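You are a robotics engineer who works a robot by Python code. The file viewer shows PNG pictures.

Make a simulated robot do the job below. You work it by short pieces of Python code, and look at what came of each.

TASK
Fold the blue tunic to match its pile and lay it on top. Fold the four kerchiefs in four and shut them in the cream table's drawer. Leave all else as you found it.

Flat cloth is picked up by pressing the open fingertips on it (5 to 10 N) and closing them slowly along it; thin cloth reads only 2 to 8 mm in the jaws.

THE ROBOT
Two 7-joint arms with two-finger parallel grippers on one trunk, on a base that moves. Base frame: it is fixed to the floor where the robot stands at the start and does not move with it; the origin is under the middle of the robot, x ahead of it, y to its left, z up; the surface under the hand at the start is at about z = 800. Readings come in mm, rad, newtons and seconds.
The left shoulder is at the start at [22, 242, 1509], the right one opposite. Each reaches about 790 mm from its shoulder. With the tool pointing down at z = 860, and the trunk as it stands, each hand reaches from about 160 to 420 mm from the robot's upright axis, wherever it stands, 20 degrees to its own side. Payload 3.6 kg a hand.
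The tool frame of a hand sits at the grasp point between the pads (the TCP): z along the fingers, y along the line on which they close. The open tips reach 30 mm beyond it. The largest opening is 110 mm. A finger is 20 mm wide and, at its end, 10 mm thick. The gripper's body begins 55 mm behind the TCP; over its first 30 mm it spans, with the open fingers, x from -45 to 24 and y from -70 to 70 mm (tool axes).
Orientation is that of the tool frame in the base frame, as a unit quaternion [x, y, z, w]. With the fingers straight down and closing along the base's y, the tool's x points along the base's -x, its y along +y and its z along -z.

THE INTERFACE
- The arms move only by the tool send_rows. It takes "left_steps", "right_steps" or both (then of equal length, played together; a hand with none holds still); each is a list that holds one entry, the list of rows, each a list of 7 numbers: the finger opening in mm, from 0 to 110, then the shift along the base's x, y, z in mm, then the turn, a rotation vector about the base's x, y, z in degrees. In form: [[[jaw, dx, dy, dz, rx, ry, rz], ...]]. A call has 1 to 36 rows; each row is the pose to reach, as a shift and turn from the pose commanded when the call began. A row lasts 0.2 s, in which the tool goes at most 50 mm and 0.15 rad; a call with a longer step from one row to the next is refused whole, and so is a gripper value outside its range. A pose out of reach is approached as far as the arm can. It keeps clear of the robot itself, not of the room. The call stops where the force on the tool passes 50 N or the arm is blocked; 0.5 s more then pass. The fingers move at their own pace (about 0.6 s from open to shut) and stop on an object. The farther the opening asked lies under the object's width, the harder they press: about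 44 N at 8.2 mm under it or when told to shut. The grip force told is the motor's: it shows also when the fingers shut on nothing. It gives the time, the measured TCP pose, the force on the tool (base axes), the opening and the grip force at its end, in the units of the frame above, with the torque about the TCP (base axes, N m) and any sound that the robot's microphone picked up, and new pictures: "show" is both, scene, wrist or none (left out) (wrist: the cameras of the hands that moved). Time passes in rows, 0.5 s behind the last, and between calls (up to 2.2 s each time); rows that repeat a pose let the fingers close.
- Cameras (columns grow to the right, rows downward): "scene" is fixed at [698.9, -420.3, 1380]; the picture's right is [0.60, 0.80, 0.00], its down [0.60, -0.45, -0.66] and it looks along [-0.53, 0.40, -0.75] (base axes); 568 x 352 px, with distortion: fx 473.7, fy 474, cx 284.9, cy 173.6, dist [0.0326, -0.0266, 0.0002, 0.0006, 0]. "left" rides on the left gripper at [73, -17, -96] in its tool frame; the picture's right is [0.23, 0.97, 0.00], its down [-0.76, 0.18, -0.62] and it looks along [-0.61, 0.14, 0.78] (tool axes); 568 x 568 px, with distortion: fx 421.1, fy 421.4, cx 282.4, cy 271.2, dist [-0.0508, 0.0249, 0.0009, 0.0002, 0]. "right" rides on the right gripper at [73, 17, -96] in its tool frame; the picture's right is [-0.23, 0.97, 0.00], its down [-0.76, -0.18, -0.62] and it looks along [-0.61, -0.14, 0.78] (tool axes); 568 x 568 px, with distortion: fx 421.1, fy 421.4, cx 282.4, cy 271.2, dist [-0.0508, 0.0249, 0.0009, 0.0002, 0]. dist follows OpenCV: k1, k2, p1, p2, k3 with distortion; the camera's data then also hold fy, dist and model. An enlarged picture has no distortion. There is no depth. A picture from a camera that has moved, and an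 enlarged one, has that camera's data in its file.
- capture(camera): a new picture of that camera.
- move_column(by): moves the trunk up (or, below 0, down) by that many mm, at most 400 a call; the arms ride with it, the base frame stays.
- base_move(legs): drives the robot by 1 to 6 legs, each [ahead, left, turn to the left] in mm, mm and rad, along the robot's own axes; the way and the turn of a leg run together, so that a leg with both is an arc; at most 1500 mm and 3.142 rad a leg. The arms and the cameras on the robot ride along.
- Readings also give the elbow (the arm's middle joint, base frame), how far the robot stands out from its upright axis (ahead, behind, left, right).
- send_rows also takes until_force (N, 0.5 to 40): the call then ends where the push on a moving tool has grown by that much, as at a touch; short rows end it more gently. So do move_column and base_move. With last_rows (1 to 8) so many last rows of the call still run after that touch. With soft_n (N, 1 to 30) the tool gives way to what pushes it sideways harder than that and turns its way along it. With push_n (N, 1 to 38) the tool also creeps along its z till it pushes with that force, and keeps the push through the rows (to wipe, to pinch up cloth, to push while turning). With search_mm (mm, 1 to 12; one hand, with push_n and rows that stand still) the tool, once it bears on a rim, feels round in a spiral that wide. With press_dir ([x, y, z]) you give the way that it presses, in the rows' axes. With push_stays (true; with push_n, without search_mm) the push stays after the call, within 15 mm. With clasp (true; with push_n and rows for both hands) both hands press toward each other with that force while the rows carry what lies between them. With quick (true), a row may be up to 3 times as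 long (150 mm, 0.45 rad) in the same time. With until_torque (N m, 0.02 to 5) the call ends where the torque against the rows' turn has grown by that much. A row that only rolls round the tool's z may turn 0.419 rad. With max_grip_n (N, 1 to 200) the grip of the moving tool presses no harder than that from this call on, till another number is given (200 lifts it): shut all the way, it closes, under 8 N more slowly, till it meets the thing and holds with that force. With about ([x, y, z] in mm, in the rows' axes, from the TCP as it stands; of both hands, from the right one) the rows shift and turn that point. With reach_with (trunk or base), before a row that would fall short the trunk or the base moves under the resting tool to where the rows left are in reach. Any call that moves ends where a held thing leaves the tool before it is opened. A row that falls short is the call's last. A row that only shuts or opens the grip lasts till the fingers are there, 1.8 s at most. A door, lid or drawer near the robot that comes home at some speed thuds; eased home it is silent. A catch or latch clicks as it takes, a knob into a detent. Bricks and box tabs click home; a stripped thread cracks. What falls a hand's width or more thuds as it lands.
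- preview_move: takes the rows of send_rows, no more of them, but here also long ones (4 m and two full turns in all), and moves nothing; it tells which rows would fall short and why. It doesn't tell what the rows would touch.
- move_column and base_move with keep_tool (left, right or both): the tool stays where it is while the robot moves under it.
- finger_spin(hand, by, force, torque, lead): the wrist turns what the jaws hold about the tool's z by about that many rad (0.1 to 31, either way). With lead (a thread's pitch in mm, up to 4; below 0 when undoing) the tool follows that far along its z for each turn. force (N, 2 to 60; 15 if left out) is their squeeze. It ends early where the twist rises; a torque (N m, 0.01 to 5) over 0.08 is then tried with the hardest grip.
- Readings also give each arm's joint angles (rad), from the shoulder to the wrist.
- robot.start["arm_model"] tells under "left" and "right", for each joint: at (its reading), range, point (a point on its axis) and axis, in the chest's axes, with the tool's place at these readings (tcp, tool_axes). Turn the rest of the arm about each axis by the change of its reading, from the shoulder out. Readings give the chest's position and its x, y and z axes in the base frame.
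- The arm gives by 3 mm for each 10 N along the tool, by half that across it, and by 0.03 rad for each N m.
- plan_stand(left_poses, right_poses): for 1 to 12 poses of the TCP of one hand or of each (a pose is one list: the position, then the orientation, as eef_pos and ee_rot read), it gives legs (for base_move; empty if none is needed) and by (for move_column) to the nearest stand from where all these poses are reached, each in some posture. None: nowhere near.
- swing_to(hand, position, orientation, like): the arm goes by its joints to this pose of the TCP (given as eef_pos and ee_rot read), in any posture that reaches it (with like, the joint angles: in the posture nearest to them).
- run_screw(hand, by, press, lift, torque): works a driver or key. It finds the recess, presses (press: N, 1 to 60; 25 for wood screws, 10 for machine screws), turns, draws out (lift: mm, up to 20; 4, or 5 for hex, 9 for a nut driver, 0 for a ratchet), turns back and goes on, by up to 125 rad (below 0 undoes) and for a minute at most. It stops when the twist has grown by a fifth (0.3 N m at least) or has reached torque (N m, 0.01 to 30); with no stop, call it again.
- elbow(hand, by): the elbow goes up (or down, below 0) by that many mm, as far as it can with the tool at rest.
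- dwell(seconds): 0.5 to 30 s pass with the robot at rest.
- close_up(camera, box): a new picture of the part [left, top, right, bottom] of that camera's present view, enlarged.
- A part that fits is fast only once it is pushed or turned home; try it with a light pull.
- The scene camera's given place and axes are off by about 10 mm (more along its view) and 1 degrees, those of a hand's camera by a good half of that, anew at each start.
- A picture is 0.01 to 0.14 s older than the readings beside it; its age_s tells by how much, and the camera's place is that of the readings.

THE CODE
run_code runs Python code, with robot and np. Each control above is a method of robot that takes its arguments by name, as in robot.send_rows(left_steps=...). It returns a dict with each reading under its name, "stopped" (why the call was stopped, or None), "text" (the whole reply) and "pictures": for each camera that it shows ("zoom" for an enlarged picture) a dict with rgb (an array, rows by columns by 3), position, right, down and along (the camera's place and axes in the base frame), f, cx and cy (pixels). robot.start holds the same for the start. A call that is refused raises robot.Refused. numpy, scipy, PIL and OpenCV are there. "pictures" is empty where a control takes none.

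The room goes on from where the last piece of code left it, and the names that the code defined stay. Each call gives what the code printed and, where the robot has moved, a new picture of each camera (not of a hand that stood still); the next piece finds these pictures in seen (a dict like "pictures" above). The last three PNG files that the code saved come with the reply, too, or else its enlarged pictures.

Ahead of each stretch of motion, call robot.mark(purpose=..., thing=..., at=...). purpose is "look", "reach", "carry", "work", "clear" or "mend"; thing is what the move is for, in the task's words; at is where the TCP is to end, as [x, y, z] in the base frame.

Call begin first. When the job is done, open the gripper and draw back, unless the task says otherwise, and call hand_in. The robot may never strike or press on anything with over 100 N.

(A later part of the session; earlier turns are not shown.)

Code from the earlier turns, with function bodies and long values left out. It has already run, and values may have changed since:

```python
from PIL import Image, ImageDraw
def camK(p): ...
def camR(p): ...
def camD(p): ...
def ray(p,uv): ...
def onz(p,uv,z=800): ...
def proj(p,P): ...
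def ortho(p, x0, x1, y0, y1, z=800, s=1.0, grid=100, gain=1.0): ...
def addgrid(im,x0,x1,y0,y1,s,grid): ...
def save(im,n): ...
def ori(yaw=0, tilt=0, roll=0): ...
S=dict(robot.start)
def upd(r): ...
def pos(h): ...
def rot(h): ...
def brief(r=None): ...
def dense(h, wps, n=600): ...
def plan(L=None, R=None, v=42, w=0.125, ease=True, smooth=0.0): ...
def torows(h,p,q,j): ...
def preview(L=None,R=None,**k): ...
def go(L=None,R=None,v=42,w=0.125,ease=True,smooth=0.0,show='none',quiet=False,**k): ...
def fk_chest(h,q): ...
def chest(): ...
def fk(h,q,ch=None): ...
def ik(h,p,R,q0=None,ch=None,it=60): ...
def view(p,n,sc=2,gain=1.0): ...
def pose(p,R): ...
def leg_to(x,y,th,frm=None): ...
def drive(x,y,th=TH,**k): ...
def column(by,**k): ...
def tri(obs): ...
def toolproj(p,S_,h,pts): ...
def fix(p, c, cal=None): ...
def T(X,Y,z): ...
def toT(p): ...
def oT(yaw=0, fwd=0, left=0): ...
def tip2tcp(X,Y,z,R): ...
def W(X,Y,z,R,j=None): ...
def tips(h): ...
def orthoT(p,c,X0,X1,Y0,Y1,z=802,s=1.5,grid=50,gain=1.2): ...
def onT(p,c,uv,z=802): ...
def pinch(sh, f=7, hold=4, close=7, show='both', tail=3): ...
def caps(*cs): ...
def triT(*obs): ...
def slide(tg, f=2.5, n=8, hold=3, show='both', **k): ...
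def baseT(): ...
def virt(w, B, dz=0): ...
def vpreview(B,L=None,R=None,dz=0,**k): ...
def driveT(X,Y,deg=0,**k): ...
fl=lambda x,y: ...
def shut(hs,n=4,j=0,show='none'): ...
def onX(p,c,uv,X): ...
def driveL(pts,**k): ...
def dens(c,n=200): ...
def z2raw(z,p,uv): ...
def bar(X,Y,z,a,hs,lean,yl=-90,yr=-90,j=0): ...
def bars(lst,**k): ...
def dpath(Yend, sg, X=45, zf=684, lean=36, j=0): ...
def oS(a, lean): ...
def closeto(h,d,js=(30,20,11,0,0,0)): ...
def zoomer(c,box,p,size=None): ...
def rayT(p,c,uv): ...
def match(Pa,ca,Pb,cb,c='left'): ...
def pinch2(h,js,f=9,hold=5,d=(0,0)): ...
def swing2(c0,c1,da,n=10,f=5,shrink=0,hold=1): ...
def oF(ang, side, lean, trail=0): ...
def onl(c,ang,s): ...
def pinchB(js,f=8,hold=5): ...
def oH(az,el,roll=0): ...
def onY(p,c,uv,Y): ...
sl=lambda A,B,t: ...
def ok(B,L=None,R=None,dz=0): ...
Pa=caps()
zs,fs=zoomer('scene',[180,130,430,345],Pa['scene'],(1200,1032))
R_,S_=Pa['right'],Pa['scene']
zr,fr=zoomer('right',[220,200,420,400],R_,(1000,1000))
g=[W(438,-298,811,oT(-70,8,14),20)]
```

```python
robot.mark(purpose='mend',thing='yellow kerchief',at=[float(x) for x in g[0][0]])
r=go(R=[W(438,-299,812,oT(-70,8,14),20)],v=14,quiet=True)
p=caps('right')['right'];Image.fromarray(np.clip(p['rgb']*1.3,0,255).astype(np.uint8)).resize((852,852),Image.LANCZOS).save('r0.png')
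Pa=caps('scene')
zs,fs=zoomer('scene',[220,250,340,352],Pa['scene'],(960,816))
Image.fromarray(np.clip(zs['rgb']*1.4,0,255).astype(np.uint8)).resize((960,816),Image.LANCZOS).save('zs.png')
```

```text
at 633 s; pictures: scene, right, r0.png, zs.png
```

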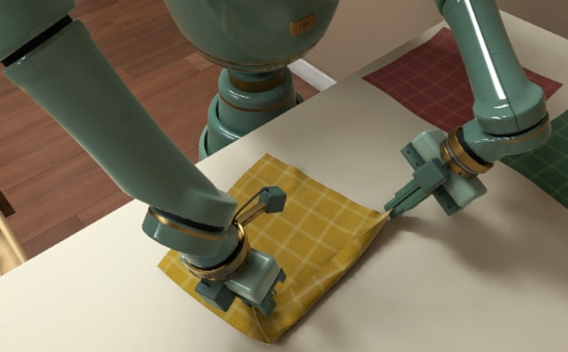

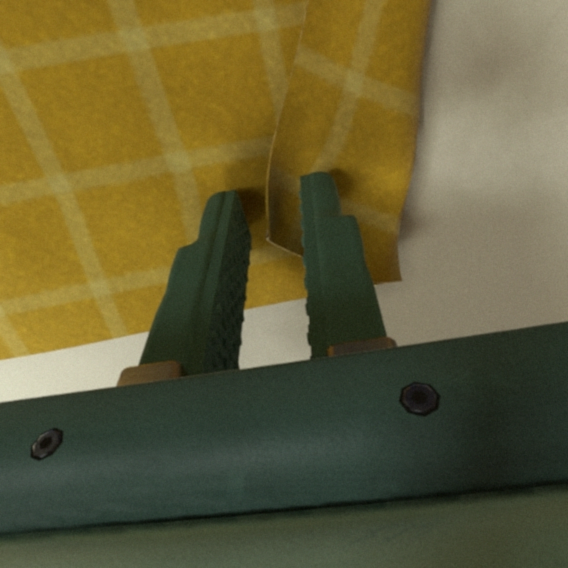

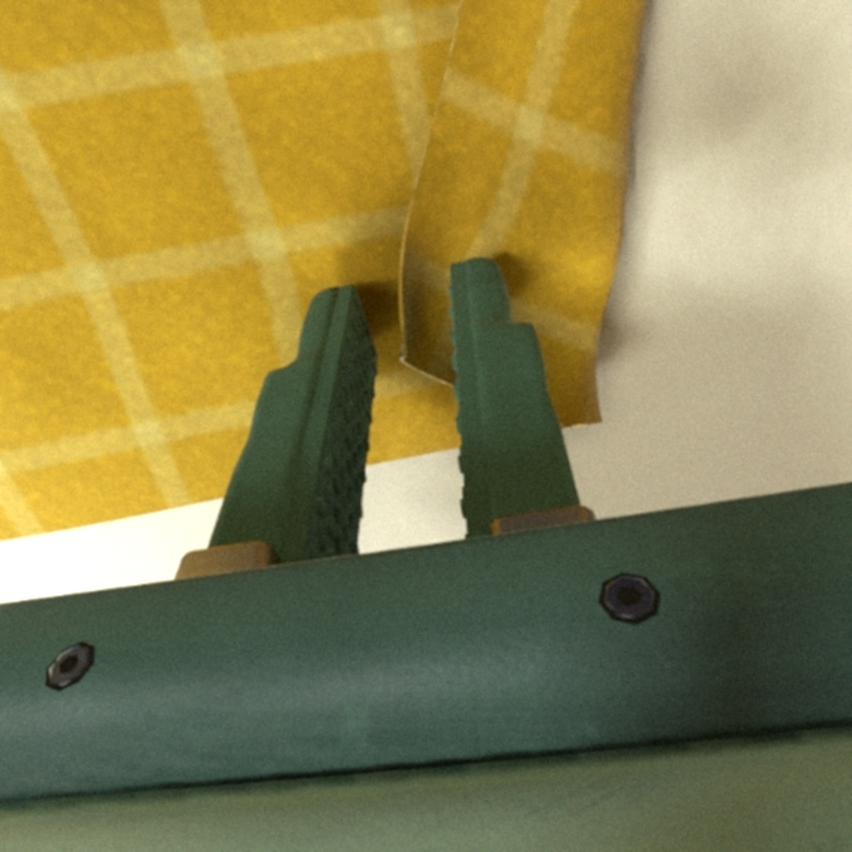

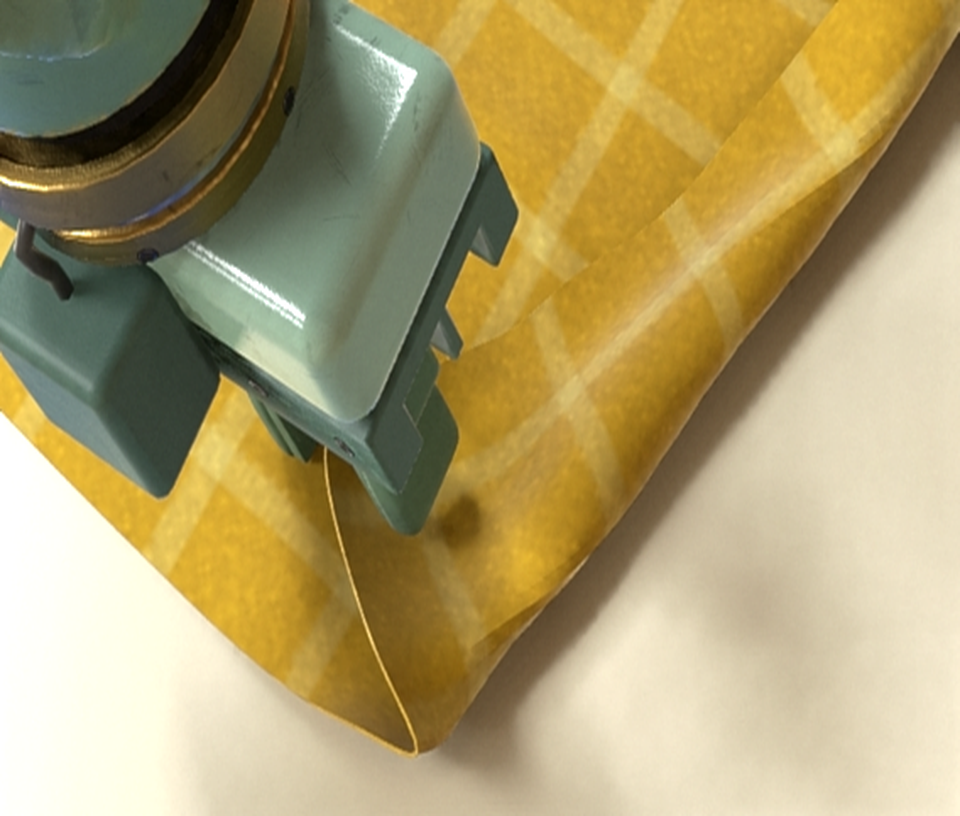

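```python
print(triT((R_,'right',fr(247,415)),(p,'right',(268,239))),triT((R_,'right',fr(283,387)),(p,'right',(270,238))))
print(tips('right'));print(onX(p,'right',np.array([[268,239],[268,200],[271,150]]),437))
```

```text
(array([ 433.3, -301. ,  834.7]), [2.1, 2.1]) (array([ 429.9, -291.7,  857.7]), [5.2, 5.5])
[ 438.1 -299.1  811.2]
[[ 437.  -310.3  811.4]
 [ 437.  -298.3  805.2]
 [ 437.  -281.5  803.9]]
at 633 s; pictures: none, as the robot has not moved
```

```python
r=closeto('right',[-2,-3,-1],js=(14,7,0,0,0))
if S['right_opening']>0.9:
    Rw=[W(466,-303,846,oT(-70,12,10),0),W(512,-302,840,oT(-70,20,5),0),W(545,-298,821,oT(-70,28,0),0)]
    Lw=[W(455,-60,818,oT(-86,-15,-26),0),W(468,-58,818,oT(-80,-12,-27),0),W(480,-57,812,oT(-76,-10,-28),0)]
    pv=preview(L=Lw,R=Rw)
    if 'every row' in pv['text']:
        r=go(L=Lw,R=Rw,v=22,smooth=0.6)
Pa=caps()
zs,fs=zoomer('scene',[150,130,450,352],Pa['scene'],(1200,888))
Image.fromarray(np.clip(zs['rgb']*1.3,0,255).astype(np.uint8)).resize((1200,888),Image.LANCZOS).save('zs.png')
```

```text
1.7 36.7 [0.5, 0.4, 1.8] [ 436.3 -302.5  811.3]
5 rows: right hand would fall short: row 5 (row 5: joint 1, 2 at its end (1 is at the shoulder); short by 3.0 mm and 0.017 rad; another posture of the arm reaches the last pose; with reach_with the robot looks for a place from which the rows are in reach)
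at 635 s; pictures: scene, right, zs.png
```

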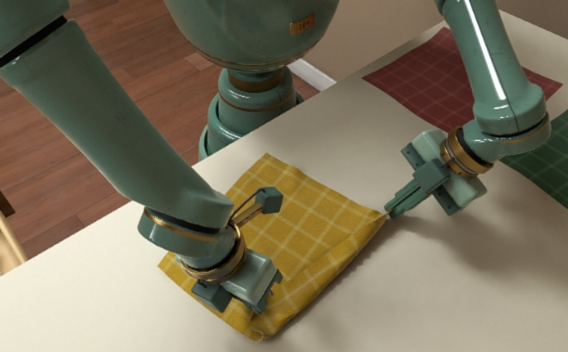

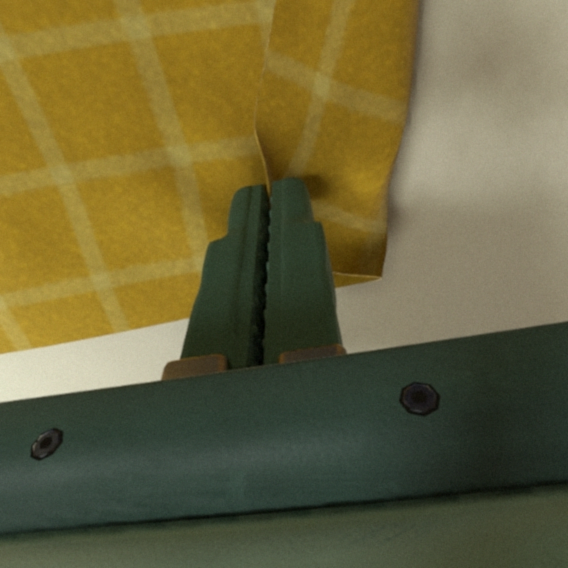

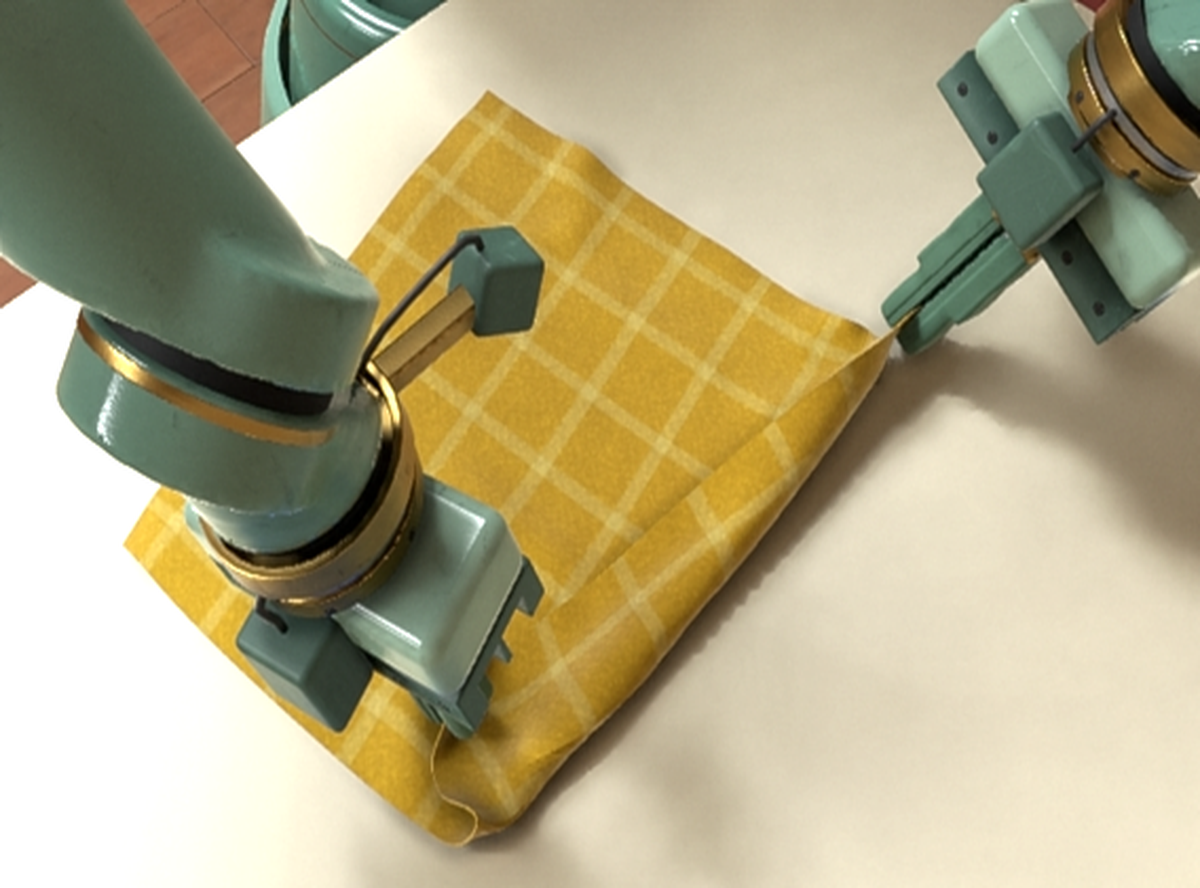

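```python
Rw=[W(466,-303,846,oT(-70,12,10),0),W(512,-303,842,oT(-70,20,5),0),W(543,-303,824,oT(-70,28,0),0)]
Lw=[W(455,-61,818,oT(-86,-15,-26),0),W(468,-61,818,oT(-80,-12,-27),0),W(480,-61,812,oT(-76,-10,-28),0)]
pv=preview(L=Lw,R=Rw)
robot.mark(purpose='mend',thing='yellow kerchief',at=[float(x) for x in Rw[-1][0]])
r=go(L=Lw,R=Rw,v=22,smooth=0.6)
Pa=caps()
zs,fs=zoomer('scene',[150,130,450,352],Pa['scene'],(1200,888))
Image.fromarray(np.clip(zs['rgb']*1.3,0,255).astype(np.uint8)).resize((1200,888),Image.LANCZOS).save('zs.png')
```

```text
5 rows: every row is in reach
t 636.8 stopped: None
  left [487.4, -19.1, 838.8] zxy [-78.6 -15.5 -25.6] open 1.7 F [1.0, -2.1, 0.2] q [1.162, -0.223, -1.073, 0.546, 1.742, -1.506, -0.349]
  right [546.0, -270.8, 849.1] zxy [-63.6  26.1 -10.3] open 1.7 F [-0.8, 1.1, 0.7] q [-1.155, 2.555, 0.29, 1.534, 1.0, -0.246, 2.861]
  base [-41.9, 58.5, 0.053] chest [3.4, 59.9, 1212.5] col [-326.0, 437.0]
  | left joints allow a turn about the tool's z of: [2.618, -3.316]
  | right joints allow a turn about the tool's z of: [0.175, -5.934]
at 637 s; pictures: scene, right, left, zs.png
```

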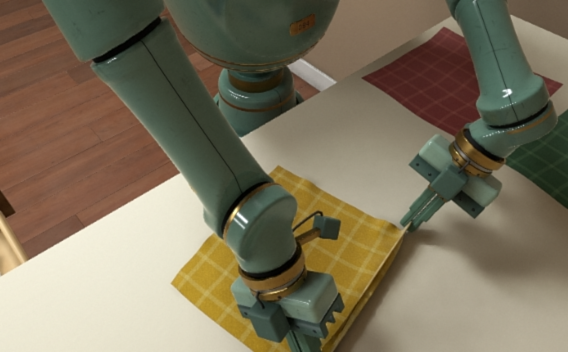

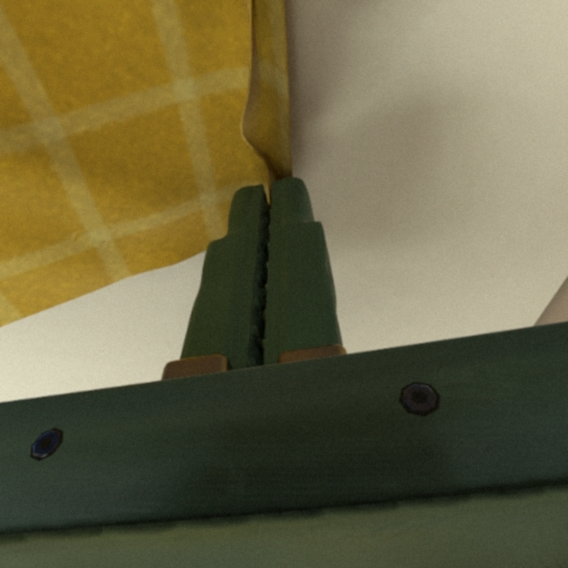

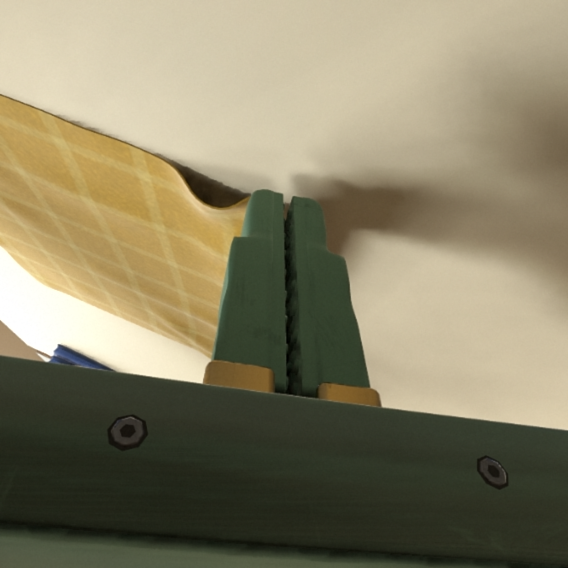

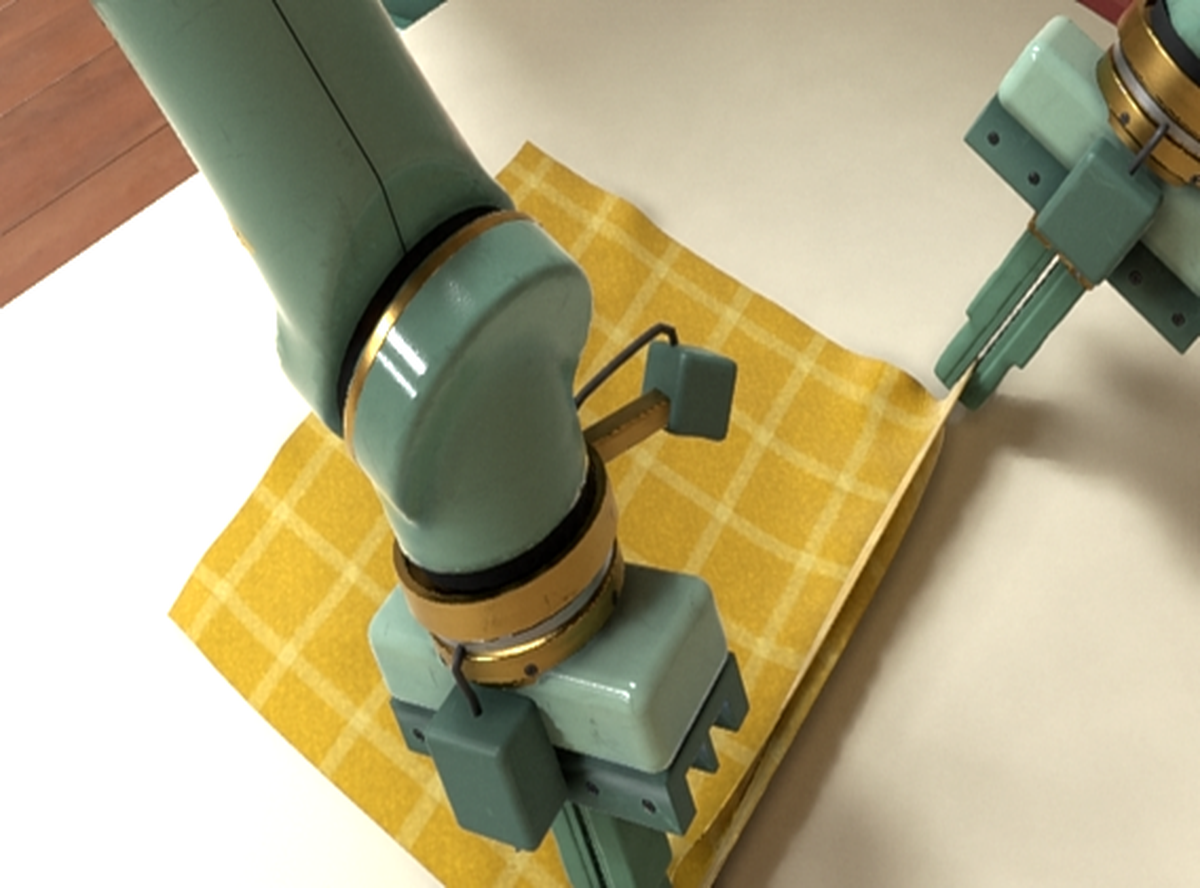

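```python
for X,Y,z,fw,lf in((565,-305,826,30,0),(565,-320,824,30,0),(562,-325,822,32,-5),(565,-310,830,34,0)):
    print(X,Y,z,fw,lf,end=' ');preview(R=[W(X,Y,z,oT(-62,fw,lf),8)])
preview(L=[W(505,-56,810,oT(-76,-6,-26),8),W(520,-40,830,oT(-76,0,-24),20)]);
```

```text
565 -305 826 30 0 2 rows: right hand would fall short: row 1, 2 (row 1: joint 1, 2 at its end (1 is at the shoulder); short by 5.0 mm and 0.017 rad; another posture of the arm reaches the last pose; with reach_with the robot looks for a place from which the rows are in reach)
565 -320 824 30 0 2 rows: right hand would fall short: row 1, 2 (row 1: joint 1, 2 at its end (1 is at the shoulder); short by 6.0 mm and 0.017 rad; another posture of the arm reaches the last pose; with reach_with the robot looks for a place from which the rows are in reach)
562 -325 822 32 -5 2 rows: right hand would fall short: row 1, 2 (row 1: joint 1, 2 at its end (1 is at the shoulder); short by 6.0 mm and 0.052 rad; another posture of the arm reaches the last pose; with reach_with the robot looks for a place from which the rows are in reach)
565 -310 830 34 0 2 rows: right hand would fall short: row 2 (row 2: joint 1, 2, 7 at its end (1 is at the shoulder); short by 11.0 mm and 0.087 rad; another posture of the arm reaches the last pose; with reach_with the robot looks for a place from which the rows are in reach)
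2 rows: every row is in reach
at 637 s; pictures: scene
```

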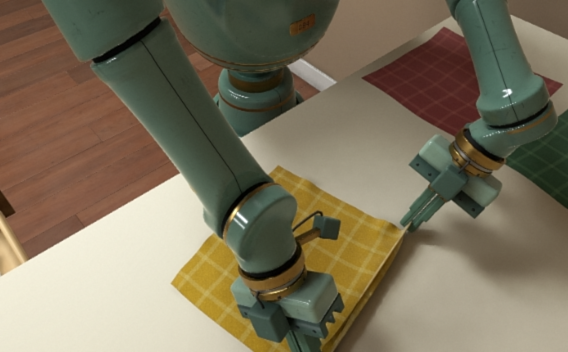

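```python
robot.mark(purpose='clear',thing='yellow kerchief',at=[float(x) for x in T(520,-30,870)])
Lw=[W(486,-60,811,oT(-76,-10,-28),14),W(508,-55,809.5,oT(-76,-6,-26),14),W(520,-42,815,oT(-76,-2,-24),16)]
Rw=[W(549,-302,824,oT(-68,28,0),14),W(568,-302,828,oT(-64,29,0),14),W(578,-302,836,oT(-62,29,0),16)]
r=go(L=Lw,R=Rw,v=8,ease=False)
Pa=caps()
zs,fs=zoomer('scene',[150,130,450,352],Pa['scene'],(1200,888))
Image.fromarray(np.clip(zs['rgb']*1.3,0,255).astype(np.uint8)).resize((1200,888),Image.LANCZOS).save('zs.png')
```

```text
t 637.8 stopped: None
  left [500.7, -14.1, 836.9] zxy [-77.6 -13.5 -24.9] open 13.6 F [0.3, -0.4, 0.5] q [1.196, -0.264, -1.07, 0.435, 1.719, -1.461, -0.417]
  right [551.6, -270.7, 851.6] zxy [-62.2  26.  -11.6] open 13.6 F [-0.2, -1.2, 0.0] q [-1.161, 2.562, 0.297, 1.517, 1.028, -0.251, 2.813]
  base [-41.9, 58.5, 0.053] chest [3.4, 60.3, 1213.1] col [-326.0, 437.0]
  | right hand out of reach, approached as far as the arm can: row 2 (row 2: joint 1, 2 at its end (1 is at the shoulder); short by 7.0 mm and 0.017 rad)
  | left joints allow a turn about the tool's z of: [2.618, -3.316]
  | right joints allow a turn about the tool's z of: [0.175, -5.76]
at 638 s; pictures: scene, right, left, zs.png
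```

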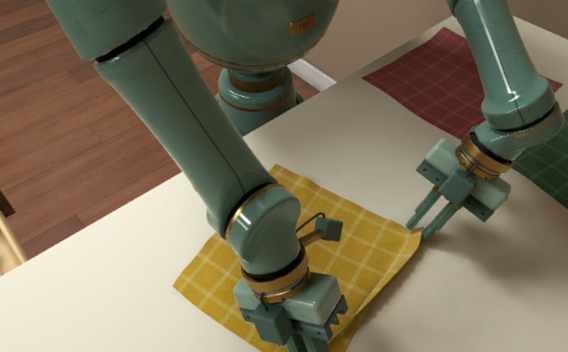

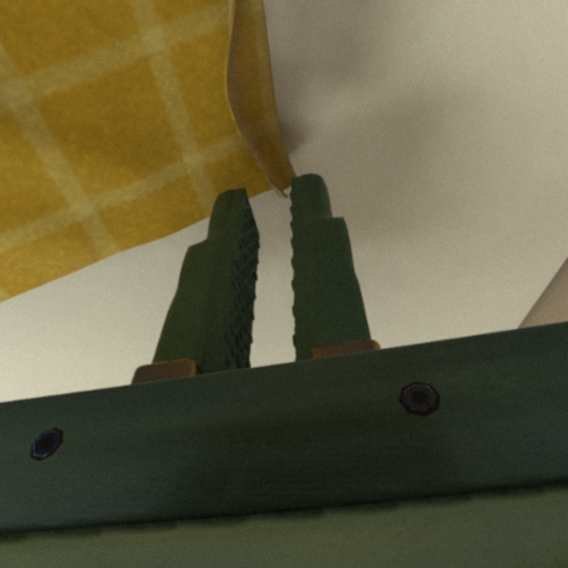

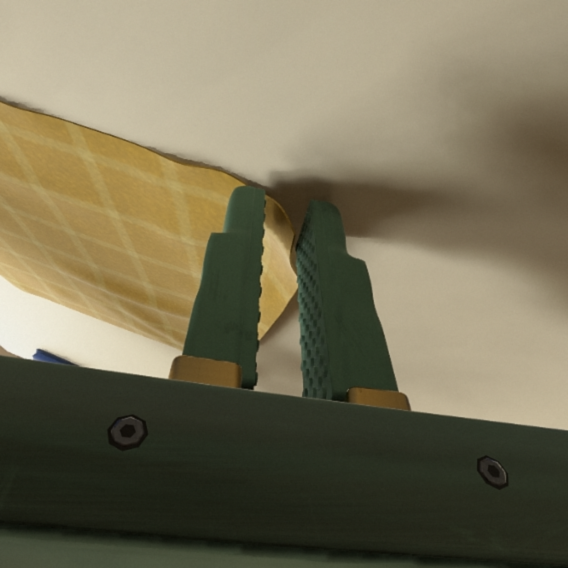

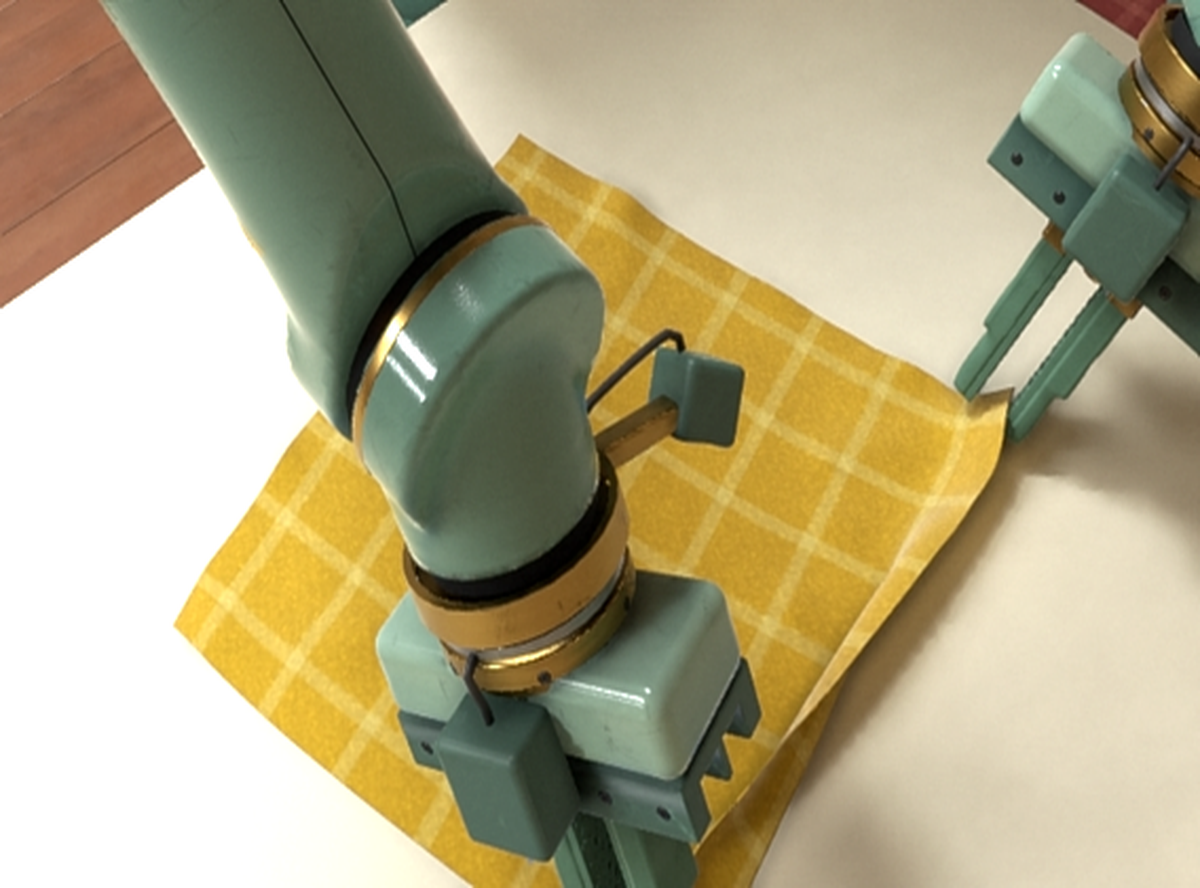

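```python
Lw=[W(518,-53,809.5,oT(-76,-4,-25),14),W(530,-35,816,oT(-76,0,-22),18),W(490,-30,870,oT(-76,0,-10),36)]
pv=preview(L=Lw)
r=go(L=Lw,v=20,smooth=0.5)
Pa=caps()
zs,fs=zoomer('scene',[150,130,450,352],Pa['scene'],(1200,888))
Image.fromarray(np.clip(zs['rgb']*1.3,0,255).astype(np.uint8)).resize((1200,888),Image.LANCZOS).save('zs.png')
```

```text
5 rows: every row is in reach
t 640.0 stopped: None
  left [490.8, 4.4, 899.1] zxy [-73.   -2.7  -9.9] open 36.5 F [0.4, -0.4, 0.4] q [1.269, -0.122, -1.236, 0.935, 1.648, -1.759, 0.192]
  right [551.5, -270.8, 851.6] zxy [-62.2  26.  -11.5] open 13.6 F [0.2, -0.8, 0.5] q [-1.161, 2.56, 0.297, 1.517, 1.028, -0.251, 2.815]
  base [-41.9, 58.5, 0.053] chest [3.3, 60.0, 1213.1] col [-326.0, 437.0]
  | left joints allow a turn about the tool's z of: [3.142, -2.793]
at 640 s; pictures: scene, left, zs.png
```

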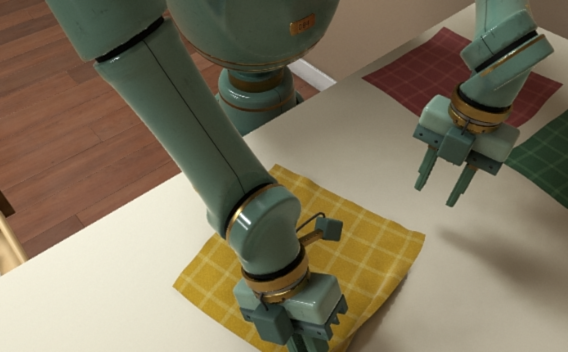

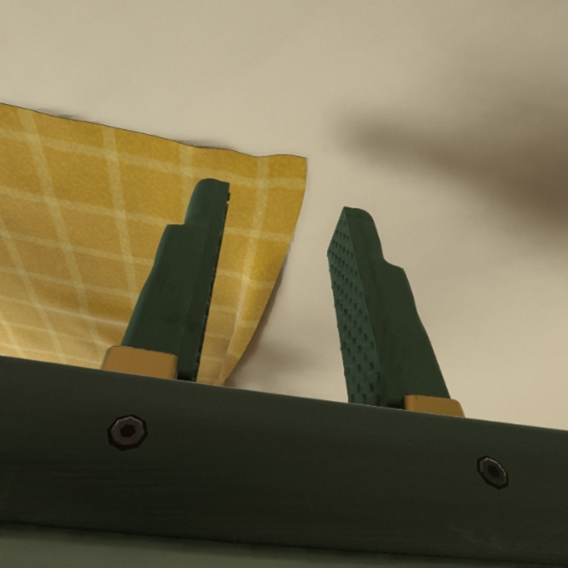

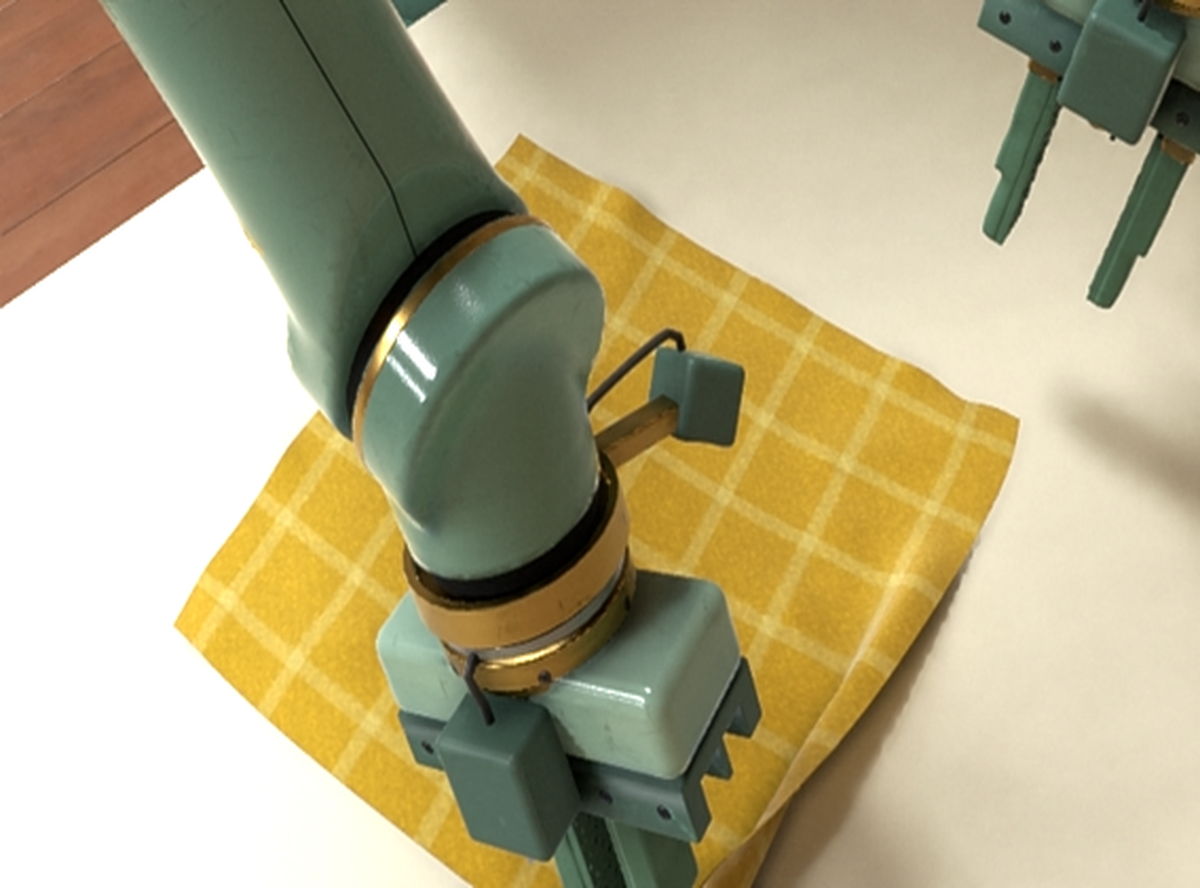

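```python
Pa=caps()
zr,fr=zoomer('right',[140,0,400,260],Pa['right'],(1000,1000))
Image.fromarray(np.clip(zr['rgb']*1.5,0,255).astype(np.uint8)).resize((1000,1000),Image.LANCZOS).save('zr.png')
print(tips('right'));print(onT(Pa['right'],'right',np.array([[283,194],[270,185],[280,145],[266,30],[227,80]]),803))
```

```text
[ 548.7 -303.2  825.2]
[[ 565.6 -311.9  803. ]
 [ 559.  -307.2  803. ]
 [ 560.5 -291.1  803. ]
 [ 549.1 -253.9  803. ]
 [ 537.7 -268.7  803. ]]
at 640 s; pictures: zr.png
```

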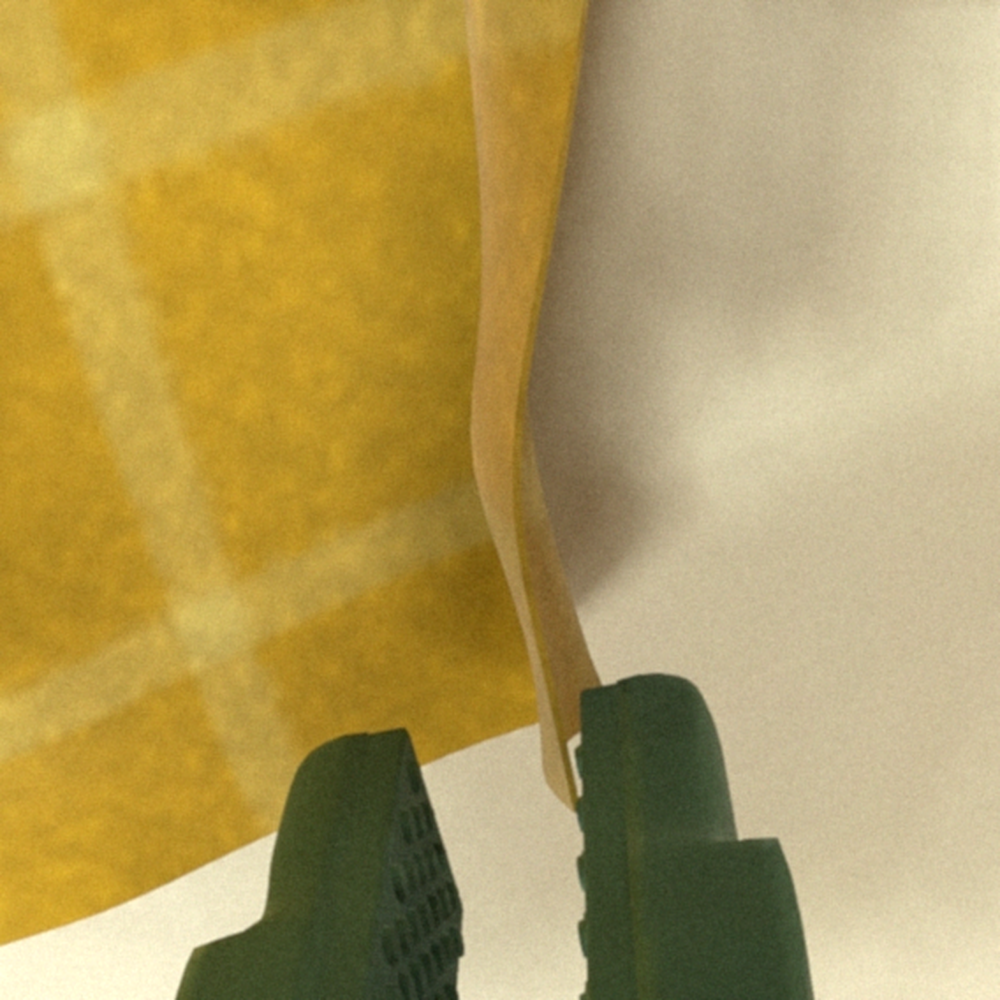

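```python
Rw=[W(550,-305,832,oT(-62,26,0),44),W(530,-305,890,oT(-55,20,0),44)]
pv=preview(R=Rw)
robot.mark(purpose='clear',thing='yellow kerchief',at=[float(x) for x in Rw[-1][0]])
r=go(R=Rw,v=22,quiet=True)
robot.mark(purpose='reach',thing='yellow kerchief',at=[float(x) for x in T(436,-322,880)])
r=driveT(-40,-140,0)
Pa=caps()
Image.fromarray(orthoT(Pa['scene'],'scene',170,620,-420,0,z=802,s=2.2,grid=50,gain=1.2)).save('o.png')
print(tips('right'),tips('left'))
```

```text
4 rows: every row is in reach
t 643.6 stopped: None
  left [502.1, -194.3, 899.1] zxy [-72.6  -2.7  -9.8] open 36.5 F [0.4, -0.2, 0.3] q [1.265, -0.124, -1.236, 0.932, 1.646, -1.756, 0.187]
  right [549.8, -471.5, 918.4] zxy [-49.5  16.2 -11.8] open 43.8 F [0.1, -0.9, 0.7] q [-1.004, 2.417, 0.438, 1.593, 1.831, -0.583, 1.861]
  base [-30.5, -147.5, 0.066] chest [13.9, -141.6, 1214.1] col [-327.0, 436.0]
[ 531.1 -503.2  890.2] [ 489.6 -229.   869.6]
at 644 s; pictures: scene, right, left, o.png
```

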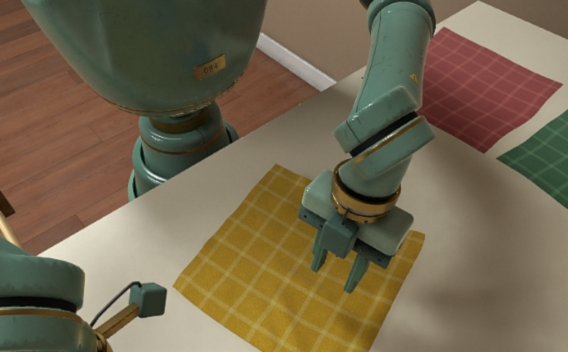

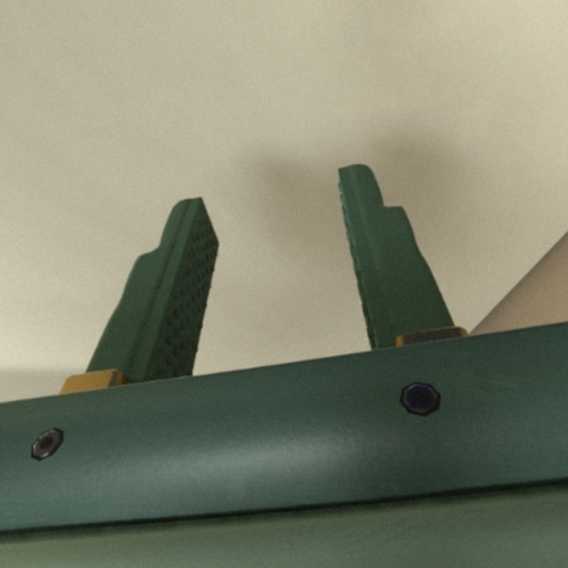

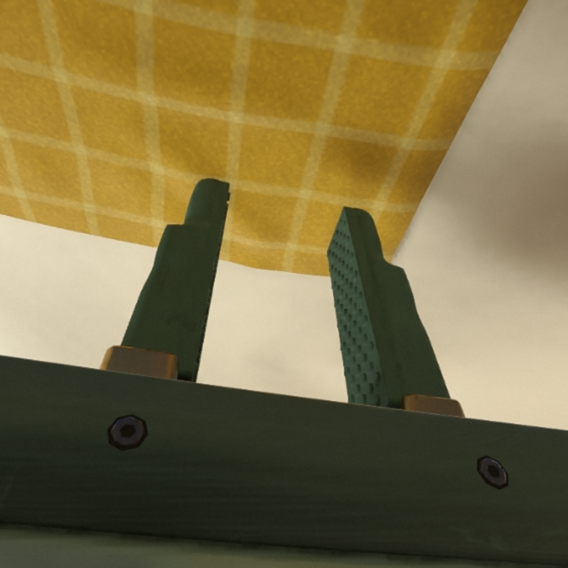

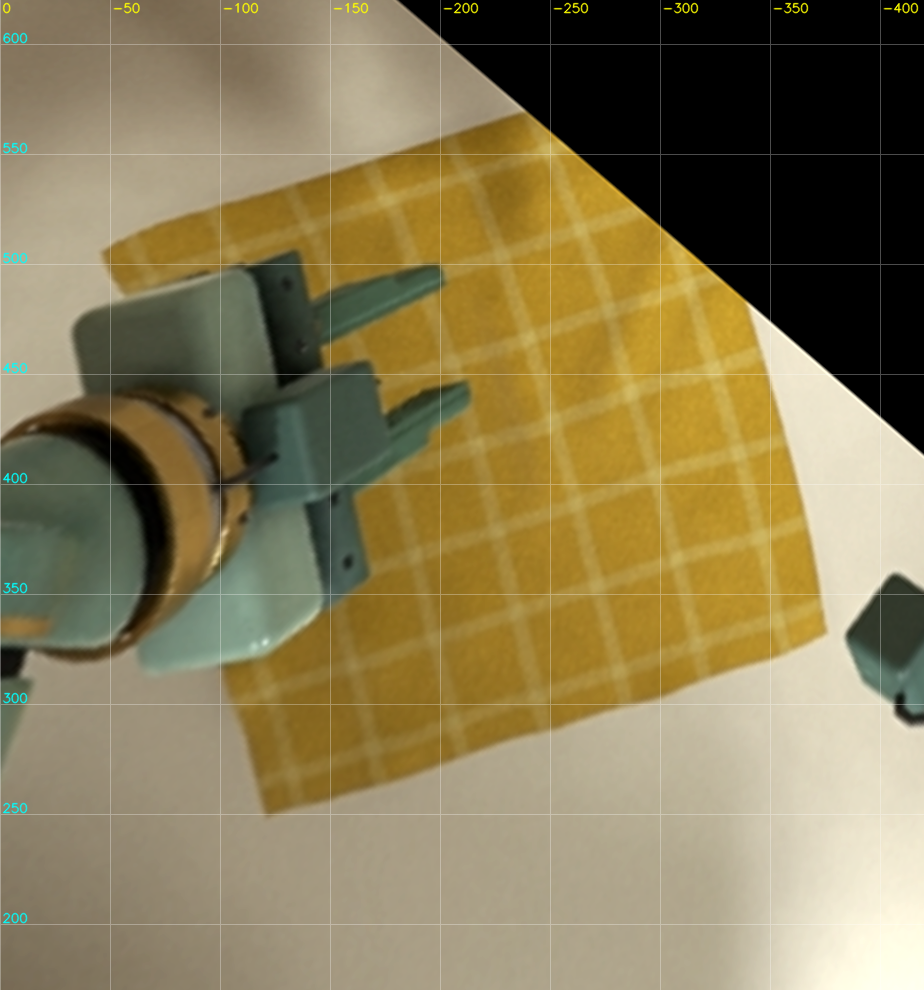

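```python
wr=W(457,-326,900,oT(108,0,0),36)
q0=np.array(S['right_joint angles'])
for seed in ([1.3,0.3,-1.3,1.6,1.5,-1.9,0.2],[1.3,0.3,-1.3,1.6,-1.5,1.9,0.2],[1.0,0.5,-1.0,1.2,1.5,-1.2,0.]):
    q,e1,e2=ik('right',wr[0],wr[1],seed);print(q.round(2),round(e1,1),round(e2,3))
    path=[fk('right',q0+(q-q0)*t) for t in np.linspace(0,1,9)]
    print([toT(p[0]).round().tolist() for p in path]);print('  elbow',[toT(p[2][3]).round().tolist() for p in path])
```

```text
[ 1.27  0.64 -1.27  1.68  1.91 -2.01 -0.25] 0.1 0.0
[[520.0, -504.0, 918.0], [480.0, -646.0, 970.0], [409.0, -728.0, 975.0], [351.0, -743.0, 936.0], [330.0, -698.0, 883.0], [348.0, -613.0, 846.0], [385.0, -510.0, 843.0], [425.0, -410.0, 874.0], [457.0, -326.0, 930.0]]
  elbow [[255.0, -581.0, 1291.0], [185.0, -633.0, 1315.0], [115.0, -671.0, 1300.0], [67.0, -692.0, 1252.0], [52.0, -695.0, 1187.0], [76.0, -680.0, 1125.0], [132.0, -650.0, 1084.0], [203.0, -604.0, 1078.0], [272.0, -548.0, 1110.0]]
[ 1.48  0.67 -1.56  1.68 -2.3   1.76  1.73] 0.0 0.0
[[520.0, -504.0, 918.0], [544.0, -630.0, 1010.0], [517.0, -689.0, 1052.0], [480.0, -675.0, 1036.0], [453.0, -596.0, 991.0], [430.0, -483.0, 949.0], [408.0, -385.0, 918.0], [410.0, -334.0, 903.0], [457.0, -326.0, 930.0]]
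  elbow [[255.0, -581.0, 1291.0], [182.0, -633.0, 1319.0], [110.0, -671.0, 1304.0], [63.0, -692.0, 1256.0], [53.0, -695.0, 1190.0], [84.0, -681.0, 1132.0], [145.0, -651.0, 1100.0], [218.0, -608.0, 1108.0], [282.0, -554.0, 1156.0]]
[ 1.27  0.64 -1.27  1.68  1.91 -2.01 -0.25] 0.0 0.0
[[520.0, -504.0, 918.0], [480.0, -646.0, 970.0], [409.0, -728.0, 975.0], [351.0, -743.0, 936.0], [330.0, -698.0, 883.0], [348.0, -613.0, 846.0], [385.0, -510.0, 843.0], [425.0, -410.0, 874.0], [457.0, -326.0, 930.0]]
  elbow [[255.0, -581.0, 1291.0], [185.0, -633.0, 1315.0], [115.0, -671.0, 1300.0], [67.0, -692.0, 1252.0], [52.0, -695.0, 1187.0], [76.0, -680.0, 1125.0], [131.0, -649.0, 1084.0], [203.0, -604.0, 1078.0], [272.0, -548.0, 1109.0]]
at 644 s; pictures: none, as the robot has not moved
```

```python
Lw=[W(382,-97,865,oT(-72,0,0),36)];Rw=[W(500,-440,985,oT(-20,12,0),36)]
pv=preview(L=Lw,R=Rw)
if 'every row' in pv['text']:
    r=go(L=Lw,R=Rw,quiet=True)
    wr=W(458,-335,950,oT(108,0,0),36)
    q,e1,e2=ik('right',wr[0],wr[1],[1.3,0.6,-1.3,1.7,1.9,-2.0,-0.2])
    try:
        r=upd(robot.swing_to(hand='right',position=[float(x) for x in wr[0]],orientation=[float(x) for x in wr[1].as_quat()],like=[float(x) for x in q]));brief(r)
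    except robot.Refused as e: print('refused',e)
```

```text
6 rows: every row is in reach
t 649.4 stopped: None
  left [386.8, -73.4, 894.9] zxy [-68.5   0.    0. ] open 36.5 F [0.5, -0.4, 0.1] q [1.227, 0.349, -1.422, 1.763, 1.798, -1.998, 0.771]
  right [477.1, -307.6, 979.4] zxy [111.6   0.3  -0.1] open 36.8 F [-0.4, 0.1, 0.1] q [1.41, 0.684, -1.314, 1.707, 2.063, -2.063, -0.208]
  base [-30.5, -147.5, 0.066] chest [13.4, -141.2, 1215.0] col [-327.0, 436.0]
at 649 s; pictures: scene, right, left
```

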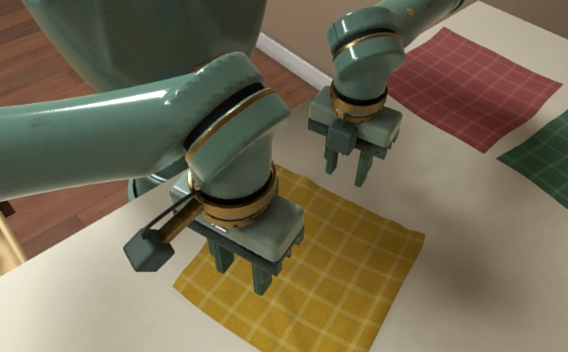

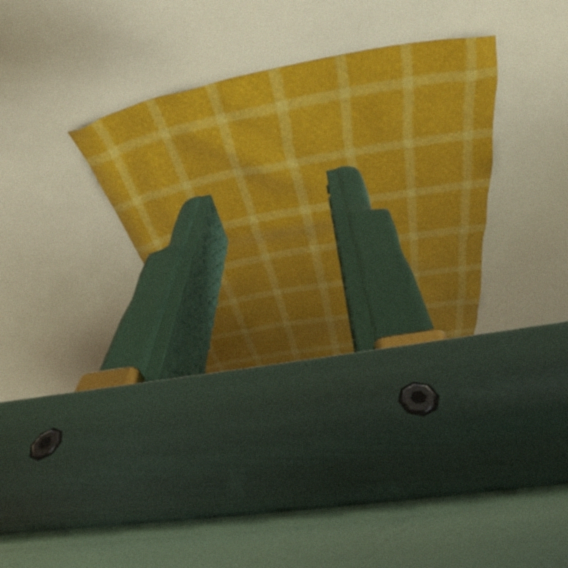

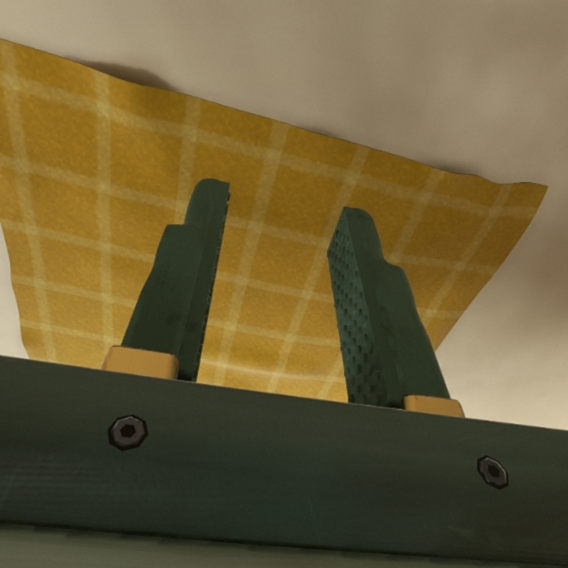

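```python
Pa=caps('left','right')
a=orthoT(Pa['left'],'left',220,540,-220,0,z=802,s=2.8,grid=50,gain=1.3)
b=orthoT(Pa['right'],'right',300,620,-420,-200,z=802,s=2.8,grid=50,gain=1.3)
Image.fromarray(np.hstack([a,b])).save('o.png')
print(onT(Pa['right'],'right',np.array([[68,132],[496,36],[273,68]]),802),onT(Pa['left'],'left',np.array([[548,185],[282,124]]),802))
```

```text
[[ 591.7 -297.7  802. ]
 [ 333.8 -378.2  802. ]
 [ 461.  -348.   802. ]] [[504.3 -43.1 802. ]
 [377.1 -86.1 802. ]]
at 649 s; pictures: o.png
```

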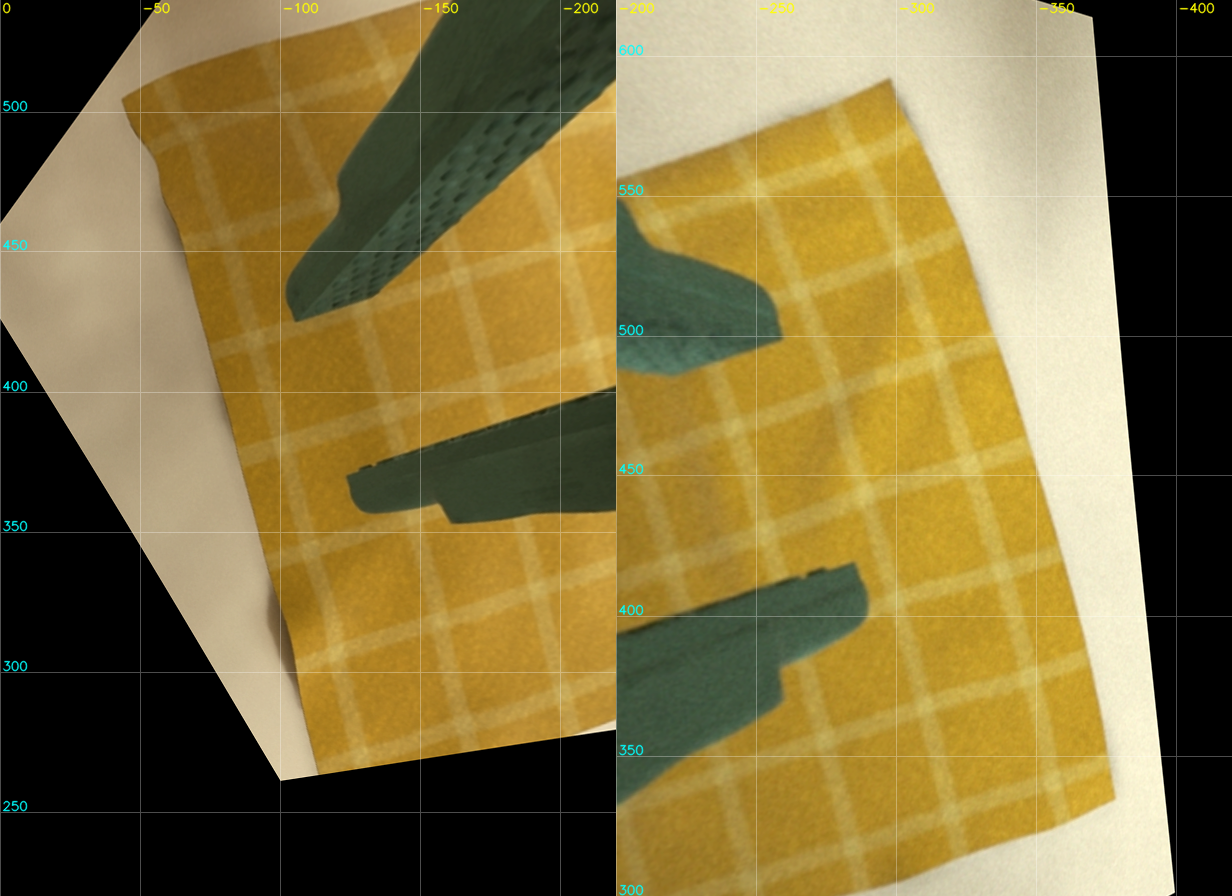

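```python
def fold1(c,ang,hs=116.5,leans=(0,12,26,36),sg=-1):
    d=np.array([np.cos(np.radians(ang)),np.sin(np.radians(ang))]);e=np.array(c)+sg*49*d
    return [(*(e-sg*s*d),z,ang,hs,-sg*l) for (s,z),l in zip(((122,924),(64,864),(23,827),(0,814)),leans)]
G=[W(385,-104,812,oT(-72,0,0),36)],[W(458,-327,812,oT(108,0,0),36)]
for c,ang,le in(((412,-150),58,(0,12,26,36)),((430,-150),58,(5,14,26,36)),((430,-140),52,(5,14,26,36)),((430,-150),58,(5,12,20,26))):
    Lw,Rw=bars([(421.5,-215.5,860,18,117,0),(425,-205,945,24,116.5,0),(440,-140,950,45,116.5,3)]+fold1(c,ang,leans=le),yr=90)
    print(c,ang,end=' ');preview(L=G[0]+Lw,R=G[1]+Rw)
```

```text
(412, -150) 58 18 rows: every row is in reach
(430, -150) 58 18 rows: every row is in reach
(430, -140) 52 18 rows: every row is in reach
(430, -150) 58 17 rows: every row is in reach
at 649 s; pictures: scene
```

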